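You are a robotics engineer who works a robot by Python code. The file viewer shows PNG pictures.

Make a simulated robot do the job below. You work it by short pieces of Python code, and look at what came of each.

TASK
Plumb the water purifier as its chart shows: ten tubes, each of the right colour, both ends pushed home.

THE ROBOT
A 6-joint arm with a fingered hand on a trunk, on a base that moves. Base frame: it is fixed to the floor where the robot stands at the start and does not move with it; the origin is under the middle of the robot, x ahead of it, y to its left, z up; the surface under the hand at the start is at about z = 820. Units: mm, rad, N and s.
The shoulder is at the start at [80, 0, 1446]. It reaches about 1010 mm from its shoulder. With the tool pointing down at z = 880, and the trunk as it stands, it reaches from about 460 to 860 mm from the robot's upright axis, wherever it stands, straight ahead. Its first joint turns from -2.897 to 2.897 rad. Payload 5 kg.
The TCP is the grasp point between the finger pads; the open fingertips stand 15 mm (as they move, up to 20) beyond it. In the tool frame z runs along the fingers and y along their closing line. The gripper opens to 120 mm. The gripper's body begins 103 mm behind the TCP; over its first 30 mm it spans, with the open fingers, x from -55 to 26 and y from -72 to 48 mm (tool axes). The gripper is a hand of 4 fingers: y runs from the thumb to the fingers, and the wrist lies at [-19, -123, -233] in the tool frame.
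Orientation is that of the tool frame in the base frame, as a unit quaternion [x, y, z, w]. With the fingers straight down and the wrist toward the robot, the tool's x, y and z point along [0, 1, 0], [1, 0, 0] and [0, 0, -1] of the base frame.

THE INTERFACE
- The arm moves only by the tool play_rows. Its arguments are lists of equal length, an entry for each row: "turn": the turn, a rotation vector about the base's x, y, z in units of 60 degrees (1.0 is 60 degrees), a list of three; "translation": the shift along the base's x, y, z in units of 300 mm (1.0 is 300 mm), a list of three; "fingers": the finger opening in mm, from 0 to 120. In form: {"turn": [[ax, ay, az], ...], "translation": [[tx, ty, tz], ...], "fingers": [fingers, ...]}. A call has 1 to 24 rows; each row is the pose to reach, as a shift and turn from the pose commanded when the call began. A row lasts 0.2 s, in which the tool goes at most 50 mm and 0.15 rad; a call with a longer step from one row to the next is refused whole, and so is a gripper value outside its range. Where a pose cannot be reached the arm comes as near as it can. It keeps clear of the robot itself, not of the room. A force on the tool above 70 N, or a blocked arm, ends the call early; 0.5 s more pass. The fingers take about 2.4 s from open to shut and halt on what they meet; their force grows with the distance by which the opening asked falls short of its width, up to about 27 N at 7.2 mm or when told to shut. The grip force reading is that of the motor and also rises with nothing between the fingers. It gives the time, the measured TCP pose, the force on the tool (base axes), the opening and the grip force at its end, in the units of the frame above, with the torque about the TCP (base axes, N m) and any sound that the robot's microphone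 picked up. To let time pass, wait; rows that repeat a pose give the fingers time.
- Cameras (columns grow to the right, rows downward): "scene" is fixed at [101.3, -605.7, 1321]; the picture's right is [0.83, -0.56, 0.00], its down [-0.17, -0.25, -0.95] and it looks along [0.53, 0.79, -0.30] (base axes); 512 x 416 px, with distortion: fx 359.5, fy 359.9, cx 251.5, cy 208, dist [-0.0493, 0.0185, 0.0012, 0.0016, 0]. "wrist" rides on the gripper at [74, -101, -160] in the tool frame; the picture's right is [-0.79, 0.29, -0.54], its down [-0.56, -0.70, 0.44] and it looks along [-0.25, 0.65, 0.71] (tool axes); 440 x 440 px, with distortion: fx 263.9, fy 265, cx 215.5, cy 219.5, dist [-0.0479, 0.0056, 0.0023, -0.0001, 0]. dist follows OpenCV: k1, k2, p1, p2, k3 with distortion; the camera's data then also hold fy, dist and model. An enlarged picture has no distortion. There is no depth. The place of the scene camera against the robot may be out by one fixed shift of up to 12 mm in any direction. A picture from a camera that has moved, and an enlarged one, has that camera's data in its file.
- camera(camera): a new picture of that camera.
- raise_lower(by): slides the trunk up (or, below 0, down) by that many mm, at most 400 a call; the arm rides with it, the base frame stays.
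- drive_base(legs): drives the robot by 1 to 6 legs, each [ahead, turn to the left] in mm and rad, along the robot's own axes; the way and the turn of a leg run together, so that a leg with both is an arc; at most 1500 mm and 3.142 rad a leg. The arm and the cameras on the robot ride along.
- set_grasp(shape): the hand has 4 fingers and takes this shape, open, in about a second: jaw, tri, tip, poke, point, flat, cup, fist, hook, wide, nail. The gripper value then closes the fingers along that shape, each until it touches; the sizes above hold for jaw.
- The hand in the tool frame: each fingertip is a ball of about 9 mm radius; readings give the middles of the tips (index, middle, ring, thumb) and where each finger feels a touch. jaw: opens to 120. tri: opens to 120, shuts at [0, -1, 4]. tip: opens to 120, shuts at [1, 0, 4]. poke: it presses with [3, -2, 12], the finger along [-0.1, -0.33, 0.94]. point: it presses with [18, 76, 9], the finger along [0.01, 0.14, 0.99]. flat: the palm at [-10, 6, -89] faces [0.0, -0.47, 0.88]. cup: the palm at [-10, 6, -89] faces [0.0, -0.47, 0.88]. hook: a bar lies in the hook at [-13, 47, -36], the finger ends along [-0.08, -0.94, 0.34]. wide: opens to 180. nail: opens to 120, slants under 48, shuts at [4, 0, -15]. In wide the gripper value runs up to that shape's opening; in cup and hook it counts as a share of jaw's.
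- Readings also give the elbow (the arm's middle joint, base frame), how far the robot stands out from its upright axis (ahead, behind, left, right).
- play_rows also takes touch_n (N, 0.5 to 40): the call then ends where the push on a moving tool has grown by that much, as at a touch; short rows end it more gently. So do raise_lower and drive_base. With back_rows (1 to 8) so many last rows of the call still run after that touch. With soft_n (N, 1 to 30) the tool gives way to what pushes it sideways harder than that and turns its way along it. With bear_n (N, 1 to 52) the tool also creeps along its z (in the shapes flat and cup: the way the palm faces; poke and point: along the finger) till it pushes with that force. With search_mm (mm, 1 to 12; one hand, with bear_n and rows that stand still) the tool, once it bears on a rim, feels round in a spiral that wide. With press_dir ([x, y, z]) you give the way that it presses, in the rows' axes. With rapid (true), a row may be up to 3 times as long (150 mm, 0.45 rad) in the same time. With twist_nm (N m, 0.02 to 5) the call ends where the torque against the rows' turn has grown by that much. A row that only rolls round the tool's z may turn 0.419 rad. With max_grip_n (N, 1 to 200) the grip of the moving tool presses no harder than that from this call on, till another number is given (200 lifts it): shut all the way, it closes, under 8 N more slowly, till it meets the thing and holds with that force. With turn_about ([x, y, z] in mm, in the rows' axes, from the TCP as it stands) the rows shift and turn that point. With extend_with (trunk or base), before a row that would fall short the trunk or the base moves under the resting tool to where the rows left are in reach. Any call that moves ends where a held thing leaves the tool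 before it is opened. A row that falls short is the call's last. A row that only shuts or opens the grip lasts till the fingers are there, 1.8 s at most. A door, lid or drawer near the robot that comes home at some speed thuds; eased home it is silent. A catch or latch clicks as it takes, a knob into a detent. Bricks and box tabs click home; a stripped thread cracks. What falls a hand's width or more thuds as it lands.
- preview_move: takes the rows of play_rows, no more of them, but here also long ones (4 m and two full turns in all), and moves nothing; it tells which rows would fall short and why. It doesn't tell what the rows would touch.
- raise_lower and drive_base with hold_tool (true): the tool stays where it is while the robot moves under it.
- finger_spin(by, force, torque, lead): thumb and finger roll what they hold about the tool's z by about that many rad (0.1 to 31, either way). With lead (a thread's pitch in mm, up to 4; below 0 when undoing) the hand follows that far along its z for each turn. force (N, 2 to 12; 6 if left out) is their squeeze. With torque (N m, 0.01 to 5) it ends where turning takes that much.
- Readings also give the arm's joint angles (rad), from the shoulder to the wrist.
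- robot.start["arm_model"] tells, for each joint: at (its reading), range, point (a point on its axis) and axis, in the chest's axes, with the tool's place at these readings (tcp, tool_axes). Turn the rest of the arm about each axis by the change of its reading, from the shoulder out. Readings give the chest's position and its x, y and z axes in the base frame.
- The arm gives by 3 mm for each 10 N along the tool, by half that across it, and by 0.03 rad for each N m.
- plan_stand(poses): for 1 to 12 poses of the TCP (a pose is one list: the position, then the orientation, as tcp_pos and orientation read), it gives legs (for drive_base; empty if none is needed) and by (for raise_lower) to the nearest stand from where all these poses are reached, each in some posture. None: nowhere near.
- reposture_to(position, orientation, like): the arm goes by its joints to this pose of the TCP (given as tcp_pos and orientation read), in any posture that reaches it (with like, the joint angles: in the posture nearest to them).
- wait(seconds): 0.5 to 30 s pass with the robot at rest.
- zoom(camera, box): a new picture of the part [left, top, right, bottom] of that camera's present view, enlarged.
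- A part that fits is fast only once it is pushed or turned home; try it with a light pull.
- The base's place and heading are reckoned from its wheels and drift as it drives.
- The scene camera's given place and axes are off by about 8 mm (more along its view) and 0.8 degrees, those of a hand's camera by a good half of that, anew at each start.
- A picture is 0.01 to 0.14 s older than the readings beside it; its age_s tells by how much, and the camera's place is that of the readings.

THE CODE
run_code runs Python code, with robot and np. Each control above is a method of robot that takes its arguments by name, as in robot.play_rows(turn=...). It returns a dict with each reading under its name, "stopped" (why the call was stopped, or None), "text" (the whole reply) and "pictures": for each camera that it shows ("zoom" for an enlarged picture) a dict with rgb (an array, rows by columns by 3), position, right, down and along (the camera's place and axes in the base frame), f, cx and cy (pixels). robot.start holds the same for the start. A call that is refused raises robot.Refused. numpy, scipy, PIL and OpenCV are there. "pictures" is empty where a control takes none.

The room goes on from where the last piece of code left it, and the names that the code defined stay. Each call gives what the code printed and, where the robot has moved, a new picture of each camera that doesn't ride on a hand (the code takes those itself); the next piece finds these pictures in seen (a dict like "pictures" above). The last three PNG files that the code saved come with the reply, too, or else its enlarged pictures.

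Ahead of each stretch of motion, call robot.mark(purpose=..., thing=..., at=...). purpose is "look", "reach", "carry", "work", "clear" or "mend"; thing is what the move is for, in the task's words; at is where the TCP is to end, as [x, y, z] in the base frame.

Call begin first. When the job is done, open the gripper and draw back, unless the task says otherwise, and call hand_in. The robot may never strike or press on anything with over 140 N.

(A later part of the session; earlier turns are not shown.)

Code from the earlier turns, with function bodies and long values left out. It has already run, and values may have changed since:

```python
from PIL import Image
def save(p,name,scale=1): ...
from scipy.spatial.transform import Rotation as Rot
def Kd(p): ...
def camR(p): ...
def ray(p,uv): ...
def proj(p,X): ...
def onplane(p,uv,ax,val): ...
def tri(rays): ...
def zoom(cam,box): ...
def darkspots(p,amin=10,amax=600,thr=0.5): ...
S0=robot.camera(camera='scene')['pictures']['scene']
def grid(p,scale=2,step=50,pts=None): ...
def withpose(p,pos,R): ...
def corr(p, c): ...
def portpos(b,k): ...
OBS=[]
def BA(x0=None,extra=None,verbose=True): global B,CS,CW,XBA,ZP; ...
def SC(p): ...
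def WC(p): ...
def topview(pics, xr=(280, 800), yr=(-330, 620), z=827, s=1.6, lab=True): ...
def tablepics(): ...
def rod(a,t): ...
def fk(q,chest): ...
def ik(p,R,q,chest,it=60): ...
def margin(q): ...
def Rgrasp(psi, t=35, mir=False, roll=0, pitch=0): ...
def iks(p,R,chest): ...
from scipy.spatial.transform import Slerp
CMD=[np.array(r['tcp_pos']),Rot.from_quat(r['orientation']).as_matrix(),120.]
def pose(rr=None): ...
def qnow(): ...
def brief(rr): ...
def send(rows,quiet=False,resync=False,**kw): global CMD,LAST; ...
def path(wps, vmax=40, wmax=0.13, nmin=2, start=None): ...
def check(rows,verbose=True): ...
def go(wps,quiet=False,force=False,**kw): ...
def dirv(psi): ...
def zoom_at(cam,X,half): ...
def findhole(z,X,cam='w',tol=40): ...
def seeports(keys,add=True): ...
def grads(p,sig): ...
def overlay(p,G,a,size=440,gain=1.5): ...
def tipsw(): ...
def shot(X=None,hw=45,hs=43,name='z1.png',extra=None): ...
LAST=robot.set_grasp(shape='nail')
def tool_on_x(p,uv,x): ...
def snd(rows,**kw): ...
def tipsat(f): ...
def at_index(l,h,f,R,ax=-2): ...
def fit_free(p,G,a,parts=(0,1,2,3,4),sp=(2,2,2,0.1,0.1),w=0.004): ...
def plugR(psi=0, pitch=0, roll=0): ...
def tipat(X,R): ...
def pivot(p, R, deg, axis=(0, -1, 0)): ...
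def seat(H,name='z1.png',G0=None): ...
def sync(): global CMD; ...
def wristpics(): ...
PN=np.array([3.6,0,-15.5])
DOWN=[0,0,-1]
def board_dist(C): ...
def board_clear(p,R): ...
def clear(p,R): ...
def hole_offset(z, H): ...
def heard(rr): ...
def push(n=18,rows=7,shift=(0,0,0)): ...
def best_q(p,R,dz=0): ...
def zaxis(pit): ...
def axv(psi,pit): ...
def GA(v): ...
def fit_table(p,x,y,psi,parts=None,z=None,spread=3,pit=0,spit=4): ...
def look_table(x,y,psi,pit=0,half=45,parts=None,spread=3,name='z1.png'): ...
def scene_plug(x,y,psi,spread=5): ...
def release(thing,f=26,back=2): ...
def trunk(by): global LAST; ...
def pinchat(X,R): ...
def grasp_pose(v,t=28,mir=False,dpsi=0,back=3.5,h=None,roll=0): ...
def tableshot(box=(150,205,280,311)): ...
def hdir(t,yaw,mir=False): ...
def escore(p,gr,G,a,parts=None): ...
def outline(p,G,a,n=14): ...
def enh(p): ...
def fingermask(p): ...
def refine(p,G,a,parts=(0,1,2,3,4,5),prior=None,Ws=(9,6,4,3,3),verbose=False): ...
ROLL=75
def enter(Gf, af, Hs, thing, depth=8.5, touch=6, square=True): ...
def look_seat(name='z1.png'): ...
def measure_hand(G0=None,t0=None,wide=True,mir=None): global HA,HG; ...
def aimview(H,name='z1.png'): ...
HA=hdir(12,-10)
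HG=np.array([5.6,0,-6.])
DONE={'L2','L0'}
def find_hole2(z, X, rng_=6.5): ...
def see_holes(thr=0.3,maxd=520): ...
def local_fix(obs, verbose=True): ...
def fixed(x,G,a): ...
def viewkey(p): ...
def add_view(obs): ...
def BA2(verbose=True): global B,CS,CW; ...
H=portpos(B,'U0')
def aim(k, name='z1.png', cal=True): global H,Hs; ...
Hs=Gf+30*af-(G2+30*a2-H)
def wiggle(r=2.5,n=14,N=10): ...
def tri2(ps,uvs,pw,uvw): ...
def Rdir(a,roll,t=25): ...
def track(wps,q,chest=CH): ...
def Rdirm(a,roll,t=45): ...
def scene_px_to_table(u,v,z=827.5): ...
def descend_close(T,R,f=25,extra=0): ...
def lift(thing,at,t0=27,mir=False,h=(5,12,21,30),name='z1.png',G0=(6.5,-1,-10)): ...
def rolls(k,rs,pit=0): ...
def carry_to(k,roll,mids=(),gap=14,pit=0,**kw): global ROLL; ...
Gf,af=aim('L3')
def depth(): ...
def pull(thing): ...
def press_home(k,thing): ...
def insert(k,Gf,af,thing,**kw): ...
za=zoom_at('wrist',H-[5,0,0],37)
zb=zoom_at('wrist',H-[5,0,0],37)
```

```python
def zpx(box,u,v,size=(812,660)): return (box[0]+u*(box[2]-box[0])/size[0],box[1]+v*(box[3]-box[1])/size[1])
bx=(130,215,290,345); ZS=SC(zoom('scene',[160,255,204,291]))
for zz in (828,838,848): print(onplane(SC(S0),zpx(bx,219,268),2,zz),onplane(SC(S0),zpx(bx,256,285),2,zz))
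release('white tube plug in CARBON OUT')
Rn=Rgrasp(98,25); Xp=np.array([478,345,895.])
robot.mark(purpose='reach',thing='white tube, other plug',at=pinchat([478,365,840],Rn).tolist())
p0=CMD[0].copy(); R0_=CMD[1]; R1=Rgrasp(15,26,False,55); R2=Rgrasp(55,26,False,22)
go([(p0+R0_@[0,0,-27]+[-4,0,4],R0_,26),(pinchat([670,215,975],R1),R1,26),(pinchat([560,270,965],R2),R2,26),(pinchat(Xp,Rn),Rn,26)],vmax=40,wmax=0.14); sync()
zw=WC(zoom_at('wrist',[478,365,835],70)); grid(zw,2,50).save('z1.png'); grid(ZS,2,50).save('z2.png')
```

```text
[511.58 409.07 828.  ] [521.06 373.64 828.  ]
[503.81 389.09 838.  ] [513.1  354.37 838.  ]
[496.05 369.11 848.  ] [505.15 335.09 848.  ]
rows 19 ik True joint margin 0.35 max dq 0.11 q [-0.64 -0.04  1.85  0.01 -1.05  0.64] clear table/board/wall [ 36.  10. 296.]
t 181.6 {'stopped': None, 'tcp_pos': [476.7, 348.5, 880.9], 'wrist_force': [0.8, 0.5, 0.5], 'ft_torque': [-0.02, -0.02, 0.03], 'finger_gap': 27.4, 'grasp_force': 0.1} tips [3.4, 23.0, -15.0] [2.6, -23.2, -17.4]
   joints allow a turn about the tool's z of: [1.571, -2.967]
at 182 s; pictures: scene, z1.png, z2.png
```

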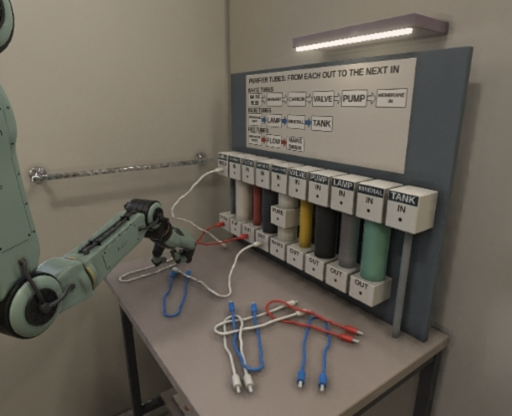

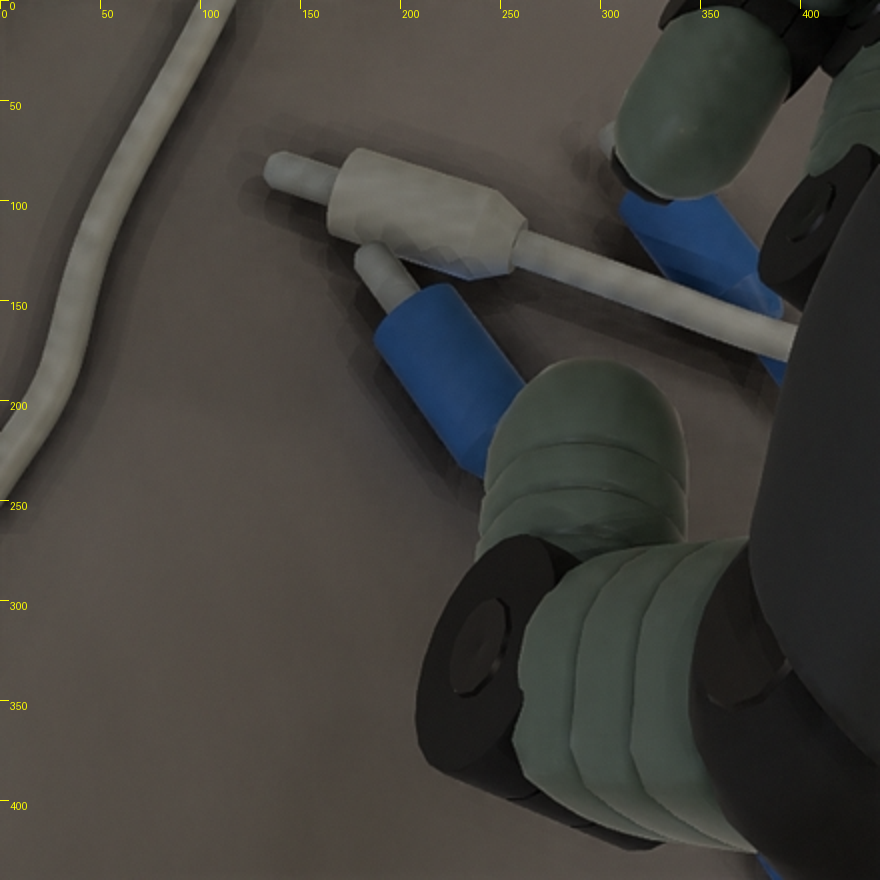

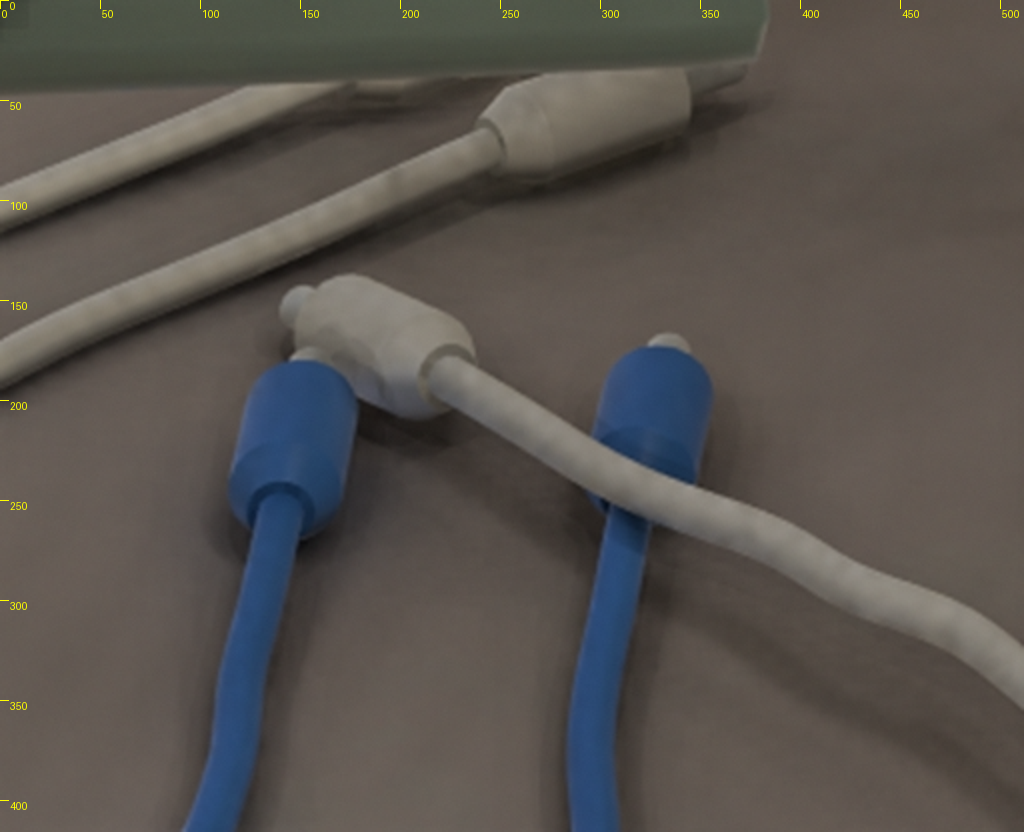

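```python
def guess(p,tip,rear,zt=827.5,zr=827.5):
    a=onplane(p,tip,2,zt); b=onplane(p,rear,2,zr); d=a-b; G=b+d*14/44
    return G[0],G[1],np.degrees(np.arctan2(d[1],d[0]))
VW={}
ims=[]
for k,(tip,rear,pit) in {'W':((134,84),(259,124),-8),'Ba':((182,125),(258,240),0),'Bb':((301,65),(381,153),0)}.items():
    g=guess(zw,tip,rear,826,827.5-pit*0.6); vv,sc=fit_table(zw,*g,pit=pit,spread=2,spit=6); VW[k]=vv; print(k,np.round(g,1),vv,round(sc,2)); ims.append(np.array(overlay(zw,*GA(vv))))
Image.fromarray(np.hstack(ims)).save('z1.png')
v=VW['W']; a_=dirv(v[2]); lat=np.cross(a_,[0,0,1])
for k in ('Ba','Bb'):
    G,a=GA(VW[k]); print(k,[(round((G+s*a-GA(v)[0])@a_,1),round((G+s*a-GA(v)[0])@lat,1)) for s in (30,16,-14)])
```

```text
W [511.9 383.8  94.6] [512.46 383.96  94.08  -9.63] 0.97
Ba [488.  365.8  59. ] [488.54 365.33  60.76  -5.8 ] 0.87
Bb [532.5 343.6  62.7] [529.05 342.48  57.72   0.04] 0.64
Ba [(np.float64(8.1), np.float64(-8.8)), (np.float64(-3.6), np.float64(-16.4)), (np.float64(-28.5), np.float64(-32.8))]
Bb [(np.float64(-18.4), np.float64(31.4)), (np.float64(-29.7), np.float64(23.1)), (np.float64(-53.8), np.float64(5.3))]
at 182 s; pictures: z1.png
```

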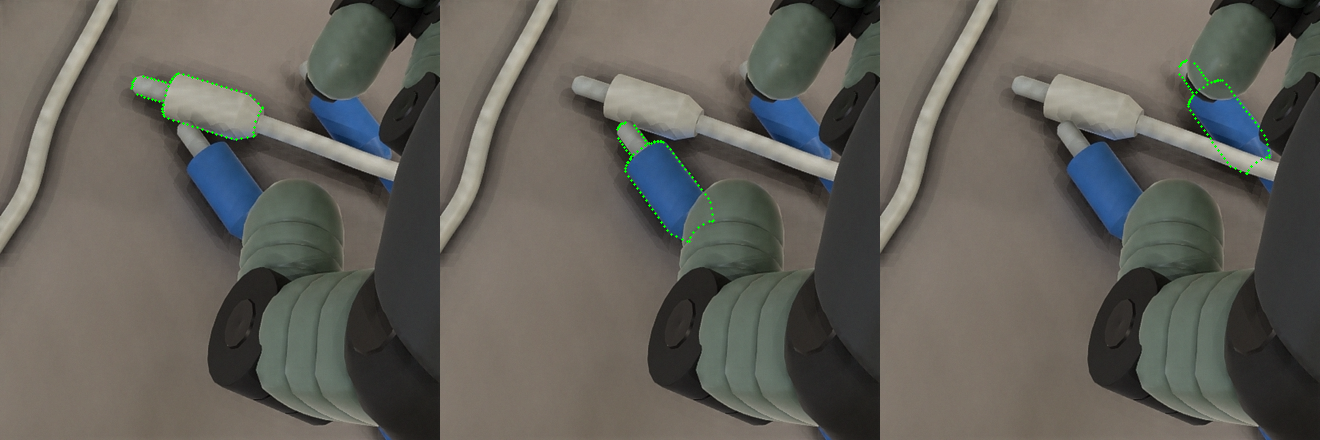

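```python
def sweep_rows(v,finger,l0,l1,ax0,ax1=None,t=20,mir=False,roll=8,h=834.5,f=66):
    # an upright fingertip (0 index, 1 thumb) lands at (along, right) of the plug and moves sideways
    G,_=GA(v); a_=dirv(v[2]); lat=np.cross(a_,[0,0,1]); ax1=ax0 if ax1 is None else ax1
    sgn=1 if (finger==0)!=mir else -1     # side of this finger: +1 right
    R=Rgrasp(v[2],t,mir,sgn*roll)
    def at(ax,l,hh): X=G+ax*a_+l*lat; X[2]=hh; return (X-R@tipsat(f)[finger],R,f)
    return [at(ax0,l0,h+24),at(ax0,l0,h+1.5)],[at(ax1,l1,h)]
T,Rn=grasp_pose(v,13,back=3.5)
robot.mark(purpose='reach',thing='white tube, other plug',at=T.tolist())
w1_,w2_=sweep_rows(v,1,-16.5,-52,-21,-14,t=18)
rows=path(w1_,vmax=14); rows+=path(w2_,vmax=11,start=rows[-1]); check(rows); rr=snd(rows)
rows=path([(T+[0,0,19],Rn,40),(T+[0,0,10],Rn,25)],vmax=9); check(rows); rr=snd(rows); sync()
v2,sc,zp=look_table(*v)
```

```text
rows 15 ik True joint margin 0.73 max dq 0.06 q [-0.76  0.01  1.66 -0.34 -0.89  0.88] clear table/board/wall [ 21. 147. 297.]
t 184.9 {'stopped': None, 'tcp_pos': [505.4, 369.3, 837.5], 'wrist_force': [0.6, -0.3, 0.9], 'ft_torque': [0.01, 0.04, 0.0], 'finger_gap': 65.7, 'grasp_force': 0.1} tips [-0.4, 42.3, 0.6] [0.2, -42.9, -1.8]
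   touch: [-, -, -, [-2.8, -45.8, 8.6]] | joints allow a turn about the tool's z of: [2.443, -3.491]
rows 6 ik True joint margin 0.92 max dq 0.07 q [-0.76  0.13  1.55 -0.28 -1.06  0.82] clear table/board/wall [ 14. 166. 267.]
t 186.6 {'stopped': None, 'tcp_pos': [512.9, 379.0, 823.7], 'wrist_force': [0.3, -0.6, 0.2], 'ft_torque': [0.0, 0.0, 0.02], 'finger_gap': 28.4, 'grasp_force': 7.9} tips [4.1, 21.5, -15.0] [3.3, -23.4, -16.8]
   joints allow a turn about the tool's z of: [2.094, -2.618]
plug [508.92 385.4  101.76  -5.98] score 0.89
at 187 s; pictures: scene, z1.png
```

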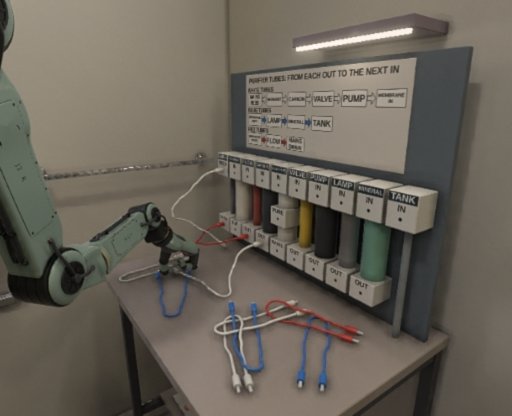

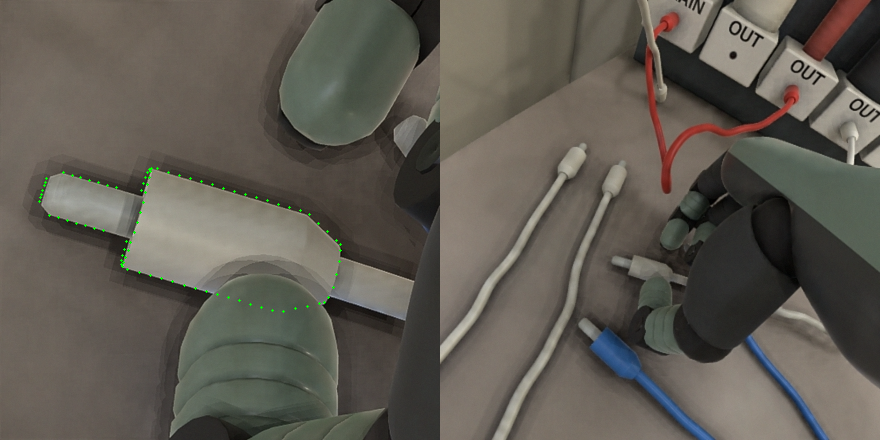

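```python
v=v2; T,Rn=grasp_pose(v,17,back=4.5,h=830.3)
robot.mark(purpose='reach',thing='white tube, other plug',at=T.tolist())
rr=go([(T+[0,0,5],Rn,25),(T+[0,0,0.3],Rn,25)],vmax=10,wmax=0.06)
rr=snd([(CMD[0],Rn,25)]+[(CMD[0],Rn,0)]*2,bear_n=3,press_dir=DOWN,max_grip_n=5); print('tips z',tipsw()[:,2])
lift('white tube to VALVE IN',portpos(B,'U5')-[30,0,10],t0=22)
rolls('U5',(10,30,50,70,85))
```

```text
rows 5 ik True joint margin 0.97 max dq 0.08 q [-0.69  0.11  1.53 -0.09 -0.95  0.61] clear table/board/wall [  3. 167. 273.]
t 188.1 {'stopped': None, 'tcp_pos': [510.8, 383.7, 815.4], 'wrist_force': [-0.4, 0.5, -0.5], 'ft_torque': [0.01, 0.01, 0.01], 'finger_gap': 25.0, 'grasp_force': 0.0} tips [4.1, 21.5, -15.0] [3.4, -23.0, -17.3]
   joints allow a turn about the tool's z of: [2.269, -2.269]
t 190.3 {'stopped': None, 'tcp_pos': [511.7, 382.7, 814.3], 'wrist_force': [-1.5, -0.4, 4.8], 'ft_torque': [-0.01, 0.03, 0.0], 'finger_gap': 8.6, 'grasp_force': 5.0} tips [5.9, 11.5, -16.0] [2.8, -16.7, -16.7]
   mean force: [-0.47, -0.36, 1.86] | touch: [[5.1, 6.0, -15.4], -, -, [0.6, -8.0, -11.6]] | joints allow a turn about the tool's z of: [2.094, -2.269]
tips z [831.3  831.12]
t 191.9 {'stopped': None, 'tcp_pos': [510.7, 382.4, 841.3], 'wrist_force': [-0.3, -0.5, -0.6], 'ft_torque': [-0.02, -0.03, -0.03], 'finger_gap': 5.4, 'grasp_force': 25.8} tips [4.9, 10.1, -15.8] [3.1, -15.2, -16.5]
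   touch: [[5.0, 6.1, -14.5], -, -, [3.3, -8.1, -16.1]] | joints allow a turn about the tool's z of: [2.443, -2.443]
in hand G [  5.63   0.37 -12.45] t/yaw 23.2/-5.1 inliers 132/133 others [(70, '12.7/-11.4', -11.4)] | tip [502.28 412.79 851.64] axis [-0.28  0.95 -0.11]
 roll 10 clear [280.3   1.8 370.2] ([-0.36, 0.67, 1.54, -0.66, -2.02, 1.83], -0.02)
 roll 30 clear [269.6   2.5 449. ] ([-0.22, 0.65, 1.65, -0.26, -2.06, 1.94], -0.05)
 roll 50 clear [257.1   2.5 489.8] ([-0.08, 0.61, 1.69, 0.15, -2.02, 2.08], -0.02)
 roll 70 clear [236.8   2.5 503.9] ([0.06, 0.57, 1.66, 0.54, -1.91, 2.17], 0.1)
 roll 85 clear [224.6   2.5 514.9] ([0.14, 0.53, 1.59, 0.81, -1.79, 2.19], 0.21)
at 192 s; pictures: scene, z1.png
```

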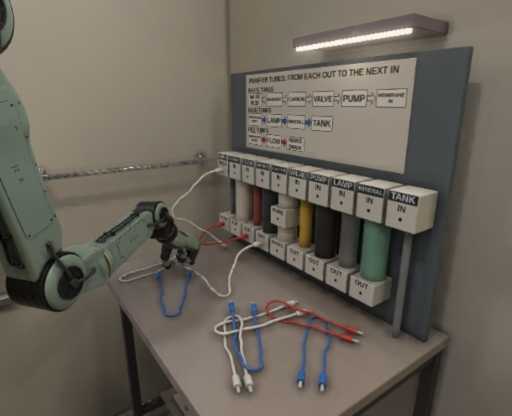

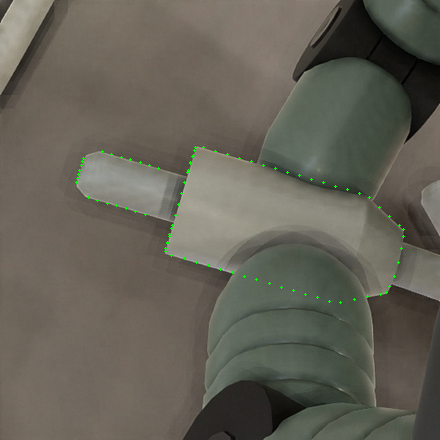

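```python
trunk(80)
carry_to('U5',65,[([560,320,1010],72,5,15),([660,170,1095],25,3,45)],vmax=36)
Gf,af=aim('U5')
```

```text
t 193.4 {'stopped': None, 'tcp_pos': [510.3, 383.1, 920.5], 'wrist_force': [0.6, -0.4, -0.9], 'ft_torque': [-0.01, 0.05, -0.02], 'finger_gap': 5.4, 'grasp_force': 26.8} tips [4.9, 10.1, -15.8] [2.2, -14.7, -17.7]
   touch: [[4.3, 6.5, -15.2], -, -, [2.1, -8.1, -15.3]]
rows 20 ik True joint margin 0.12 max dq 0.09 q [ 0.03  0.46  1.63  0.43 -1.79  2.08] clear table/board/wall [115.  34. 237.]
t 198.2 {'stopped': None, 'tcp_pos': [708.9, 116.1, 1102.8], 'wrist_force': [0.0, 0.5, 0.6], 'ft_torque': [0.02, -0.04, 0.01], 'finger_gap': 5.2, 'grasp_force': 26.5} tips [4.9, 10.1, -15.8] [2.9, -15.0, -17.0]
   touch: [[4.9, 6.5, -14.4], -, -, [3.4, -8.5, -15.4]] | joints allow a turn about the tool's z of: [1.222, -4.363]
in hand G [  5.44  -2.28 -10.86] t/yaw 17.6/-6.1 inliers 121/135 others [(104, '26.5/-0.1', -10.6), (90, '12.7/-9.3', -10.0)] | tip [ 739.74  103.85 1111.7 ] axis [ 1.   -0.07  0.06]
holes [('U2', 0.36, [0.0, 0.0]), ('U3', 0.51, [-0.2, -0.0]), ('U4', 0.61, [-0.3, 0.2]), ('M4', 0.37, [-0.2, 1.0]), ('L4', 0.3, [0.1, -0.8]), ('U5', 0.33, [1.2, -3.9]), ('U6', 0.51, [-0.4, 0.3]), ('L5', 0.34, [0.0, 0.5]), ('L6', 0.38, [0.2, -0.1]), ('L7', 0.41, [-0.2, -0.3])] fix [-0.23 -1.52 -0.1 ] [0.01 0.02 0.01] sd [0.1  0.14 0.19]
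TIP-HOLE [-12.52  -2.92   2.31] axis [ 1.   -0.07  0.06] target seen True B [ 751.66  143.72    0.01   76.95 1109.27  909.4  1008.56]
at 198 s; pictures: scene, z1.png
```

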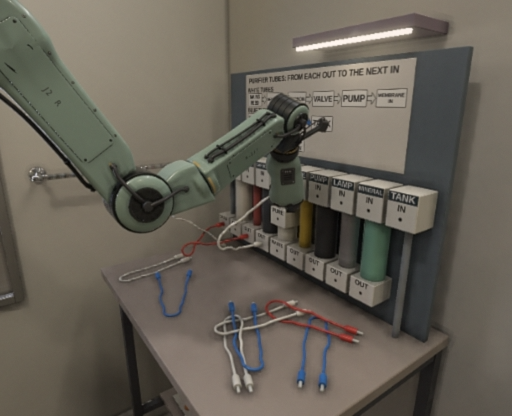

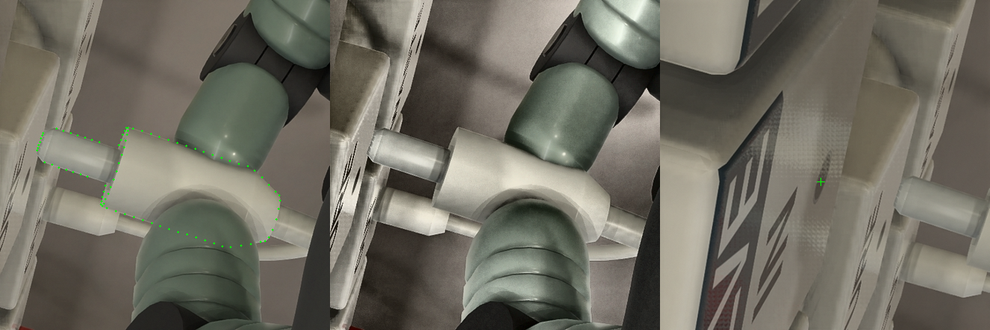

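```python
import inspect
print(len(OBS))
for i,o in enumerate(OBS[-12:]): print(len(OBS)-12+i,o[0],viewkey(o[1]) if o[0]=='w' else '',o[3],o[4],o[2])
```

```text
82
70 w (np.float64(706.9), np.float64(120.7), np.float64(1045.6)) port L3 (np.float64(228.94601266573844), np.float64(227.49026058819194))
71 w (np.float64(706.9), np.float64(120.7), np.float64(1045.6)) port L4 (np.float64(227.3645498144161), np.float64(227.29565416647347))
72 w (np.float64(723.3), np.float64(0.8), np.float64(1269.3)) port U2 (np.float64(223.9517017963283), np.float64(322.92026824361943))
73 w (np.float64(723.3), np.float64(0.8), np.float64(1269.3)) port U3 (np.float64(221.14753790115773), np.float64(227.7722907721989))
74 w (np.float64(723.3), np.float64(0.8), np.float64(1269.3)) port U4 (np.float64(221.0336800390815), np.float64(227.97507618716594))
75 w (np.float64(723.3), np.float64(0.8), np.float64(1269.3)) port M4 (np.float64(219.16677548474897), np.float64(227.81448575321352))
76 w (np.float64(723.3), np.float64(0.8), np.float64(1269.3)) port L4 (np.float64(222.94319732994433), np.float64(233.0040054098631))
77 w (np.float64(723.3), np.float64(0.8), np.float64(1269.3)) port U5 (np.float64(214.15301260277477), np.float64(242.59406280696854))
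78 w (np.float64(723.3), np.float64(0.8), np.float64(1269.3)) port U6 (np.float64(220.08001558094583), np.float64(247.7560434029024))
79 w (np.float64(723.3), np.float64(0.8), np.float64(1269.3)) port L5 (np.float64(216.60099168470904), np.float64(233.13933148177864))
80 w (np.float64(723.3), np.float64(0.8), np.float64(1269.3)) port L6 (np.float64(216.73151134469106), np.float64(234.78146015758801))
81 w (np.float64(723.3), np.float64(0.8), np.float64(1269.3)) port L7 (np.float64(214.277523428363), np.float64(238.7245108933086))
at 198 s; pictures: none, as the robot has not moved
```

```python
del OBS[72:]
BA2()
obs=see_holes()
x=local_fix(obs)
print([(k,round(sc,2)) for k,z,uv,sc in obs])
ims=[np.array(grid(z,1,0,uv).resize((220,220))) if False else None for k,z,uv,sc in obs]
from PIL import ImageDraw
tiles=[]
for k,z,uv,sc in obs:
    im=Image.fromarray(enh(z)); d=ImageDraw.Draw(im); d.ellipse([uv[0]-3,uv[1]-3,uv[0]+3,uv[1]+3],outline='red'); u=proj(WC(z),portpos(B,k)); d.ellipse([u[0]-3,u[1]-3,u[0]+3,u[1]+3],outline='lime'); d.text((5,5),k,fill='yellow'); tiles.append(np.array(im.resize((300,300))))
while len(tiles)%5: tiles.append(0*tiles[0])
Image.fromarray(np.vstack([np.hstack(tiles[i:i+5]) for i in range(0,len(tiles),5)])).save('z1.png')
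Image.fromarray(robot.camera(camera='wrist')['pictures']['wrist']['rgb'].astype('uint8')).resize((880,880),Image.LANCZOS).save('z2.png')
```

```text
cost 16.5 192 CW [-1.04  2.21  1.35] [-0.36  0.02 -0.08] sd [0.96 0.84 0.9 ]
B [ 751.68  143.21    0.01   77.08 1109.56  909.44 1009.55] yaw 0.53 sd [1.07 1.01 0.   0.24 0.82 0.5  0.69]
holes [('U2', 0.37, [0.1, -0.0]), ('U3', 0.51, [-0.1, -0.0]), ('U4', 0.61, [-0.3, 0.2]), ('M4', 0.37, [-0.8, 2.6]), ('L4', 0.31, [0.1, -0.6]), ('U5', 0.32, [1.2, -4.0]), ('U6', 0.52, [-0.4, 0.2]), ('L5', 0.34, [0.1, 0.6]), ('L6', 0.38, [0.2, -0.1]), ('L7', 0.4, [-0.1, -0.4])] fix [-0.35 -2.22  0.24] [0.02 0.01 0.  ] sd [0.11 0.14 0.19]
[('U2', 0.37), ('U3', 0.51), ('U4', 0.61), ('M4', 0.37), ('L4', 0.31), ('U5', 0.32), ('U6', 0.52), ('L5', 0.34), ('L6', 0.38), ('L7', 0.4)]
at 198 s; pictures: z1.png, z2.png
```

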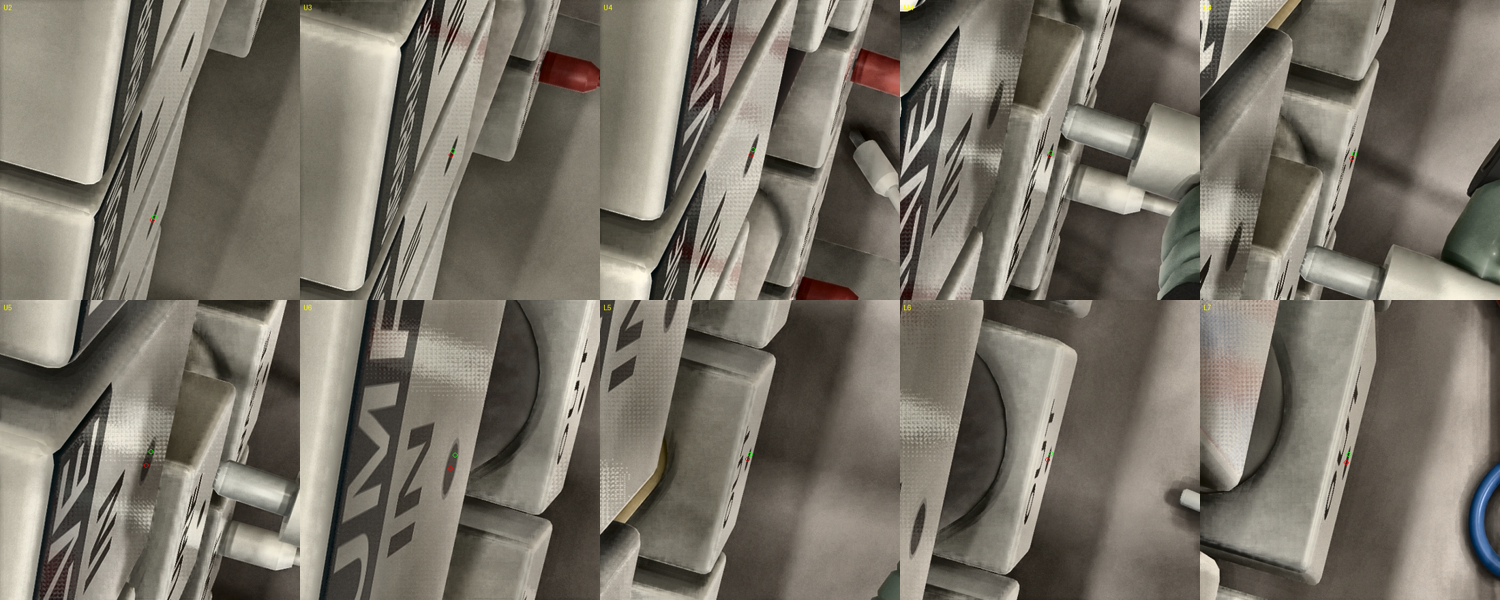

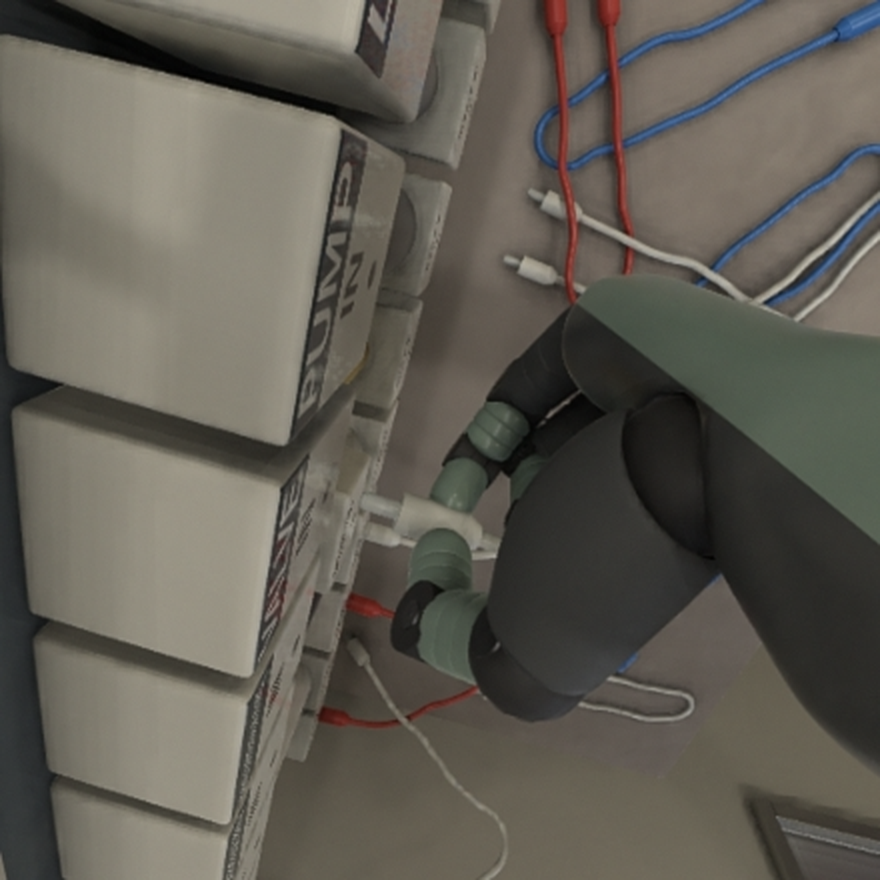

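```python
def aim(k,name='z1.png',cal=False,skip=()):
    global H,Hs
    obs=[o for o in see_holes() if o[0] not in skip]
    x=local_fix(obs,False) if obs else np.zeros(6)
    if len(obs)>2:
        p_,R_=pose(); Q=Rot.from_rotvec(x[3:]).as_matrix(); good=[]
        for o in obs:
            c=WC(o[1]); c=withpose(c,p_+x[:3]+Q@(np.array(c['position'])-p_),Q@camR(c))
            if np.linalg.norm(proj(c,portpos(B,o[0]))-o[2])/1.5<2.2: good.append(o)
        if len(good)>=2: obs=good
    if cal and len(obs)>=2: add_view(obs); BA2(False)
    H=portpos(B,k); zw,Gf,af=measure_hand(); x=local_fix(obs) if obs else np.zeros(6); G2,a2=fixed(x,Gf,af); d=G2+30*a2-H
    Hs=Gf+30*af-d; print('TIP-HOLE',d,'axis',a2,'target seen',k in [o[0] for o in obs])
    ims=[np.array(overlay(zw,Gf,af,gain=1.2)),enh(zw)]+[np.array(grid(z,1,0,uv)) for kk,z,uv,sc in obs if kk==k]
    Image.fromarray(np.hstack(ims)).resize((330*len(ims),330),Image.LANCZOS).save(name); return Gf,af
def pull(thing):
    F=LAST['wrist_force']; d=-F[0]*0.5+2.6; p0=CMD[0].copy(); R0_=CMD[1]; x0=pose()[0][0]; lat=np.array([0,F[1],F[2]])*0.25
    robot.mark(purpose='work',thing=thing+': light pull',at=(pose()[0]-[2,0,0]).tolist())
    rr=snd([(p0+lat-[d*k,0,0],R0_,0) for k in (0.55,1,1)],quiet=True); print('pull %.1f N, hand moved %.1f'%(rr['wrist_force'][0],pose()[0][0]-x0)); return rr
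def press_home(k,thing):
    rr=snd([(CMD[0]+[dx,0,0],CMD[1],0) for dx in (2,4,5,5,5,5,5)],bear_n=14,press_dir=[1,0,0]); print('depth %.1f'%depth())
    if not heard(rr): rr=wiggle(); print('depth %.1f'%depth())
    ok=heard(rr)
    if ok:
        if -rr['wrist_force'][0]<10.5: snd([(CMD[0],CMD[1],0)]*3,bear_n=13,press_dir=[1,0,0]); print('depth %.1f'%depth())
        pull(thing); DONE.add(k)
    look_seat(); return ok
Gf,af=aim('U5',skip=('U5','M4','L4'))
insert('U5',Gf,af,'white tube into VALVE IN')
```

```text
in hand G [  5.58  -2.55 -11.04] t/yaw 17.5/-6.2 inliers 124/134 others [(108, '24.2/-1.7', -11.4), (90, '13.6/-8.7', -10.0)] | tip [ 739.81  103.7  1112.08] axis [ 1.   -0.08  0.06]
holes [('U2', 0.36, [0.1, 0.0]), ('U3', 0.51, [-0.0, -0.1]), ('U4', 0.61, [-0.1, -0.0]), ('U6', 0.51, [0.1, -0.1]), ('L5', 0.34, [-0.0, 0.6]), ('L6', 0.38, [0.2, -0.1]), ('L7', 0.4, [-0.1, -0.3])] fix [-0.32 -2.17  0.29] [0.   0.03 0.01] sd [0.11 0.14 0.19]
TIP-HOLE [-12.53  -3.14   2.79] axis [ 1.   -0.08  0.06] target seen False
t 200.2 {'stopped': None, 'tcp_pos': [727.7, 117.0, 1104.0], 'wrist_force': [-3.7, 0.6, -2.2], 'ft_torque': [0.04, 0.0, -0.09], 'finger_gap': 4.5, 'grasp_force': 26.8} tips [5.0, 10.2, -14.8] [2.9, -15.0, -17.0]
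   touch: [[4.9, 5.9, -14.9], -, -, [3.0, -8.5, -16.1]] | joints allow a turn about the tool's z of: [1.222, -3.316]
depth by hand 7.6 tip-hole [ 7.55 -0.18  1.94]
t 202.1 {'stopped': None, 'tcp_pos': [734.1, 115.5, 1103.0], 'wrist_force': [-9.3, -0.9, -2.6], 'ft_torque': [0.02, -0.05, -0.08], 'finger_gap': 4.5, 'grasp_force': 27.4} tips [5.0, 10.2, -14.8] [1.3, -13.9, -17.0]
   mean force: [-11.38, -0.5, -2.17] | touch: [[5.3, 5.5, -13.7], -, -, [2.6, -8.5, -15.2]] | joints allow a turn about the tool's z of: [1.222, -3.142] | heard: snap
depth 13.9
t 202.9 {'stopped': None, 'tcp_pos': [733.9, 118.1, 1104.1], 'wrist_force': [-9.2, -0.3, -1.7], 'ft_torque': [0.03, -0.02, -0.15], 'finger_gap': 4.5, 'grasp_force': 27.2} tips [5.0, 10.2, -14.8] [1.3, -13.9, -17.0]
   mean force: [-8.83, -0.54, -2.1] | touch: [[4.6, 6.5, -13.8], -, -, [2.8, -8.4, -15.2]] | joints allow a turn about the tool's z of: [1.222, -3.142]
depth 13.8
pull 3.8 N, hand moved -0.7
at 204 s; pictures: scene, z1.png
```

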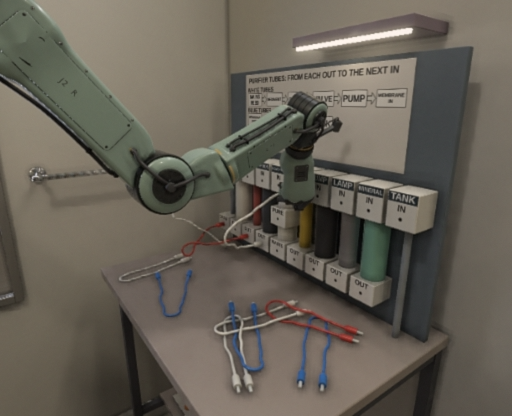

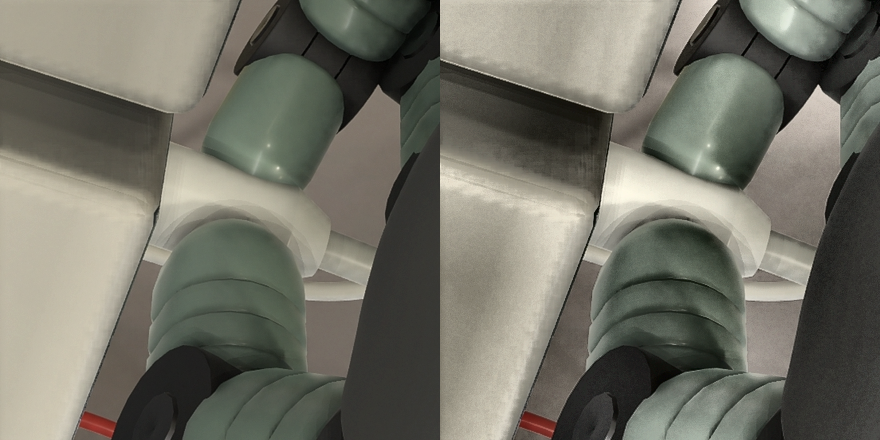

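```python
ps=tablepics(); topview(ps,xr=(330,800),yr=(-280,560),s=1.7).save('z1.png')
topview(ps,xr=(400,760),yr=(-240,200),s=2.9).save('z2.png')
Image.fromarray(tableshot((150,160,340,314))).save('z3.png')
print(qnow(),pose(),LAST['chest position'],PN)
```

```text
[ 0.04  0.57  1.45  0.45 -1.81  2.01] (array([ 733.2,  116.9, 1104.2]), array([[ 0.95, -0.11,  0.31],
       [-0.32, -0.43,  0.84],
       [ 0.04, -0.9 , -0.44]])) [2.1, 0.7, 1525.1] [  3.6   0.  -15.5]
at 204 s; pictures: z1.png, z2.png, z3.png
```

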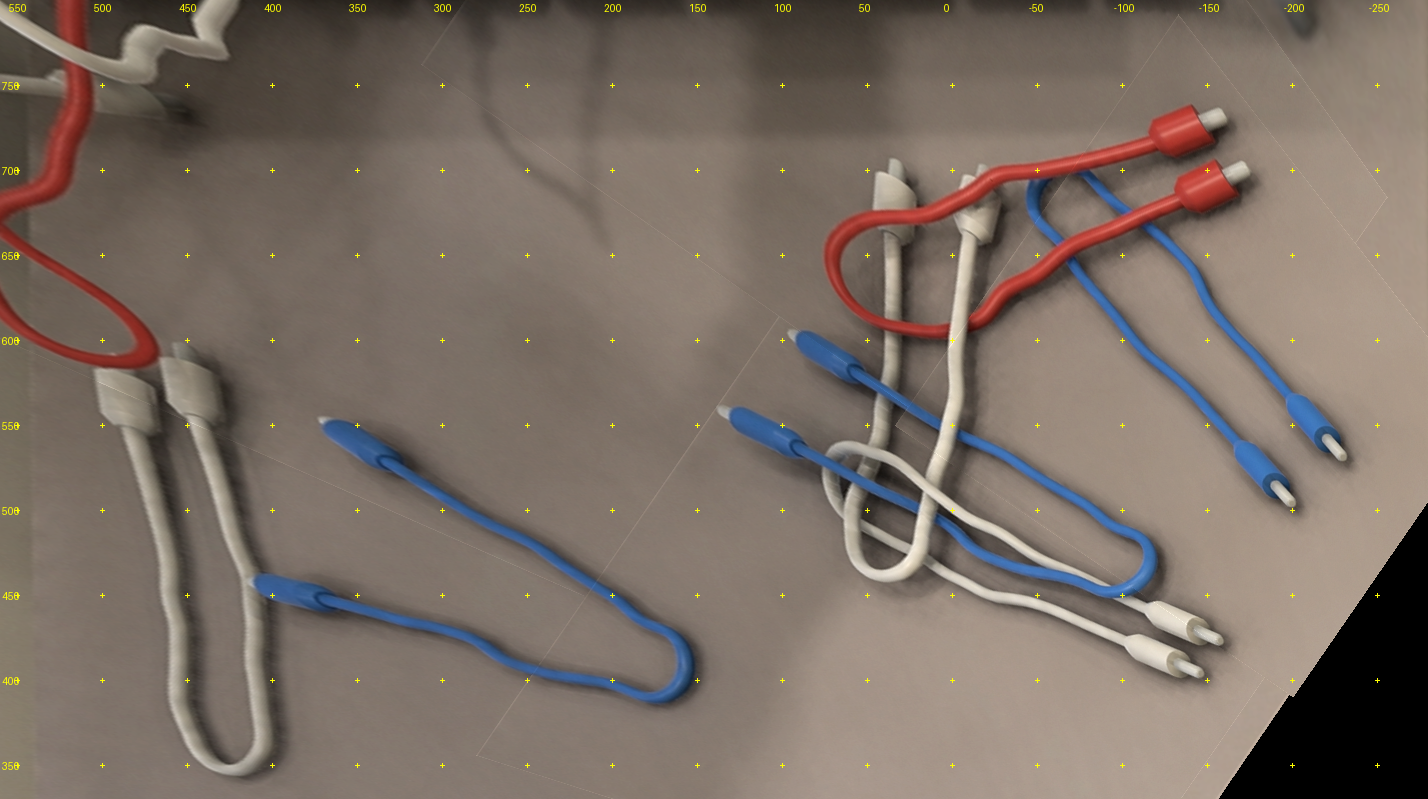

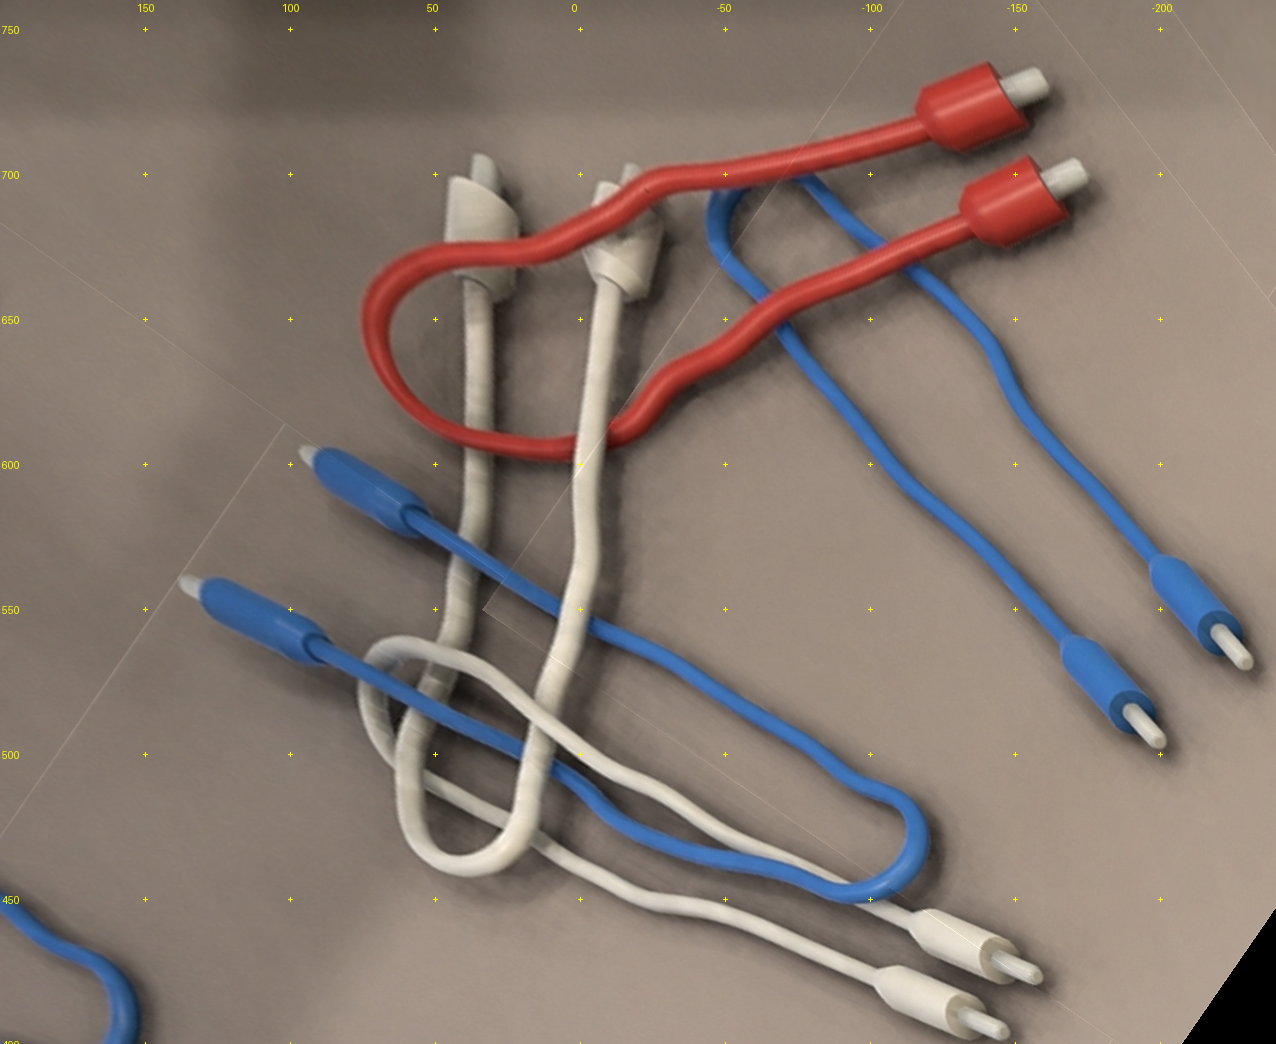

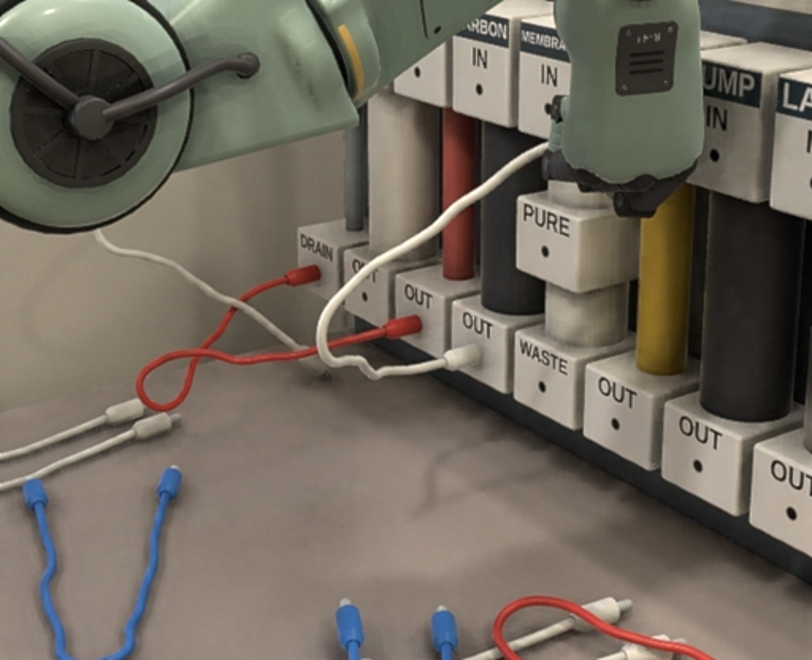

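```python
va,sc,zp=scene_plug(548,110,62); vb,sc,zp2=scene_plug(590,73,60)
Image.fromarray(np.hstack([np.array(overlay(zp,*GA(va))),np.array(overlay(zp2,*GA(vb)))])).save('z1.png')
HG0,HA0=HG.copy(),HA.copy()
for dz in (0,40,80):
    print('dz',dz)
    for v in (va,vb):
        T,R=grasp_pose(v,26,back=4.5); print('  grasp',best_q(T,R,dz),clear(T,R))
    HG,HA=np.array([6.5,-1,-11.]),hdir(25,0)
    for k,rs in (('M4',(40,60,70,80,90)),('U7',(30,50,65,80))):
        for roll in rs:
            Ri=plugR(0,0,roll); Hh=portpos(B,k); print('  ',k,roll,np.round(clear(tipat(Hh+[17,0,0],Ri),Ri)),best_q(tipat(Hh,Ri),Ri,dz))
    HG,HA=HG0,HA0
```

```text
scene plug [542.32 101.9   64.47   5.62] score 0.85
scene plug [587.51  66.86  58.83   0.23] score 0.83
dz 0
  grasp ([-0.15, -0.19, 1.81, -0.07, -0.85, 0.78], 0.76) (np.float64(1.581550520272799), np.float64(154.06642930681988), np.float64(531.6672175691602))
  grasp ([-0.08, -0.1, 1.72, -0.09, -0.86, 0.81], 0.85) (np.float64(1.581550520272799), np.float64(114.06037871597957), np.float64(556.3991437188487))
   M4 40 [160.   8. 419.] ([-0.28, 0.5, 1.57, -0.09, -1.73, 2.1], 0.27)
   M4 60 [144.   5. 463.] ([-0.15, 0.44, 1.6, 0.28, -1.62, 2.13], 0.38)
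   M4 70 [134.   5. 488.] ([-0.09, 0.41, 1.57, 0.46, -1.55, 2.12], 0.45)
   M4 80 [126.   5. 496.] ([-0.03, 0.39, 1.53, 0.64, -1.48, 2.09], 0.53)
   M4 90 [119.   5. 500.] ([0.02, 0.37, 1.46, 0.83, -1.41, 2.04], 0.6)
   U7 30 [266.   8. 611.] ([0.07, 0.58, 1.76, -0.15, -1.98, 1.66], 0.03)
   U7 50 [255.   8. 646.] ([0.22, 0.59, 1.71, 0.26, -1.98, 1.8], 0.03)
   U7 65 [239.   8. 656.] ([0.31, 0.59, 1.63, 0.55, -1.93, 1.88], 0.07)
   U7 80 [226.   8. 667.] ([0.39, 0.58, 1.52, 0.81, -1.87, 1.92], 0.14)
dz 40
  grasp ([-0.15, -0.18, 1.68, -0.08, -0.73, 0.79], 0.89) (np.float64(1.581550520272799), np.float64(154.06642930681988), np.float64(531.6672175691602))
  grasp ([-0.08, -0.09, 1.59, -0.1, -0.74, 0.83], 0.98) (np.float64(1.581550520272799), np.float64(114.06037871597957), np.float64(556.3991437188487))
   M4 40 [160.   8. 419.] ([-0.28, 0.46, 1.5, -0.09, -1.63, 2.11], 0.37)
   M4 60 [144.   5. 463.] ([-0.15, 0.41, 1.52, 0.28, -1.52, 2.1], 0.48)
   M4 70 [134.   5. 488.] ([-0.09, 0.39, 1.49, 0.46, -1.46, 2.07], 0.55)
   M4 80 [126.   5. 496.] ([-0.03, 0.37, 1.44, 0.65, -1.39, 2.02], 0.61)
   M4 90 [119.   5. 500.] ([0.02, 0.37, 1.36, 0.85, -1.34, 1.95], 0.67)
   U7 30 [266.   8. 611.] ([0.07, 0.53, 1.72, -0.14, -1.89, 1.67], 0.12)
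   U7 50 [255.   8. 646.] ([0.22, 0.54, 1.67, 0.25, -1.89, 1.77], 0.12)
   U7 65 [239.   8. 656.] ([0.31, 0.54, 1.58, 0.53, -1.85, 1.83], 0.16)
   U7 80 [226.   8. 667.] ([0.39, 0.54, 1.46, 0.79, -1.8, 1.85], 0.21)
dz 80
  grasp ([-0.15, -0.15, 1.54, -0.09, -0.62, 0.81], 1.0) (np.float64(1.581550520272799), np.float64(154.06642930681988), np.float64(531.6672175691602))
  grasp ([-0.08, -0.06, 1.44, -0.12, -0.62, 0.85], 1.09) (np.float64(1.581550520272799), np.float64(114.06037871597957), np.float64(556.3991437188487))
   M4 40 [160.   8. 419.] ([-0.28, 0.44, 1.42, -0.09, -1.53, 2.12], 0.48)
   M4 60 [144.   5. 463.] ([-0.15, 0.39, 1.43, 0.28, -1.42, 2.07], 0.59)
   M4 70 [134.   5. 488.] ([-0.09, 0.37, 1.4, 0.47, -1.36, 2.02], 0.65)
   M4 80 [126.   5. 496.] ([-0.03, 0.36, 1.33, 0.67, -1.3, 1.95], 0.7)
   M4 90 [119.   5. 500.] ([0.02, 0.37, 1.24, 0.87, -1.26, 1.86], 0.75)
   U7 30 [266.   8. 611.] ([0.07, 0.48, 1.67, -0.14, -1.79, 1.69], 0.22)
   U7 50 [255.   8. 646.] ([0.22, 0.49, 1.62, 0.25, -1.79, 1.75], 0.21)
   U7 65 [239.   8. 656.] ([0.31, 0.5, 1.52, 0.52, -1.77, 1.78], 0.24)
   U7 80 [226.   8. 667.] ([0.39, 0.51, 1.39, 0.77, -1.73, 1.78], 0.28)
at 204 s; pictures: z1.png
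```

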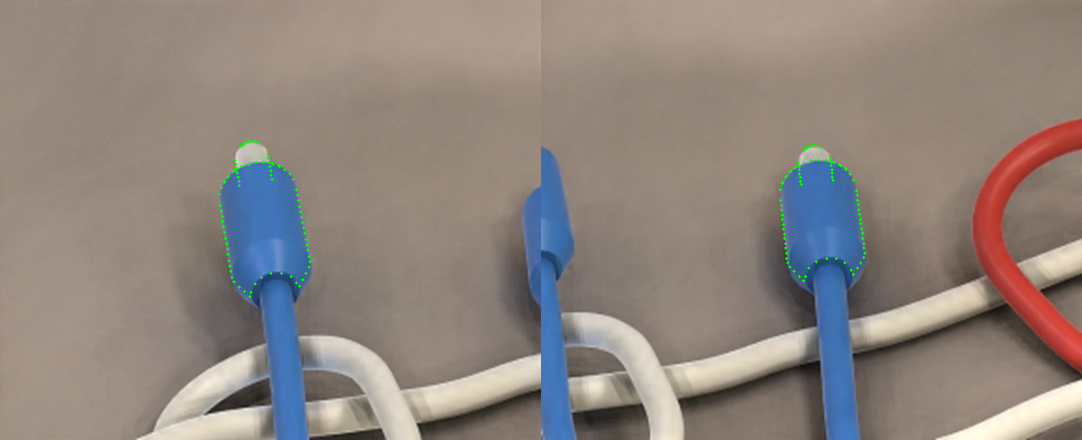

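```python
release('white tube in VALVE IN')
p_,R_=pose(); T,R=grasp_pose(va,26,back=4.5); pre=T+[0,0,34]-12*dirv(va[2])
robot.mark(purpose='reach',thing='blue tube for PURE',at=T.tolist())
Rm=Slerp([0,1],Rot.from_matrix([R_,R]))(0.45).as_matrix()
W=[(p_+R_@[0,0,-32],R_,26),(np.array([600,35,1060.]),Rm,26),(pre+[0,-8,55],R,25),(pre,R,25)]
go(W,vmax=44,wmax=0.14)
v,sc,zp=look_table(va[0],va[1],va[2],pit=3)
```

```text
rows 16 ik True joint margin 0.10 max dq 0.17 q [-0.12 -0.19  1.67 -0.04 -0.71  0.74] clear table/board/wall [ 36.  10. 499.]
t 208.3 {'stopped': None, 'tcp_pos': [537.1, 91.3, 848.4], 'wrist_force': [-0.4, -0.2, -0.8], 'ft_torque': [0.01, 0.01, -0.01], 'finger_gap': 26.1, 'grasp_force': 0.0} tips [4.1, 22.5, -15.1] [3.8, -22.4, -17.0]
   joints allow a turn about the tool's z of: [2.618, -0.175]
plug [539.68  89.    65.38   5.01] score 0.81
at 208 s; pictures: scene, z1.png
```

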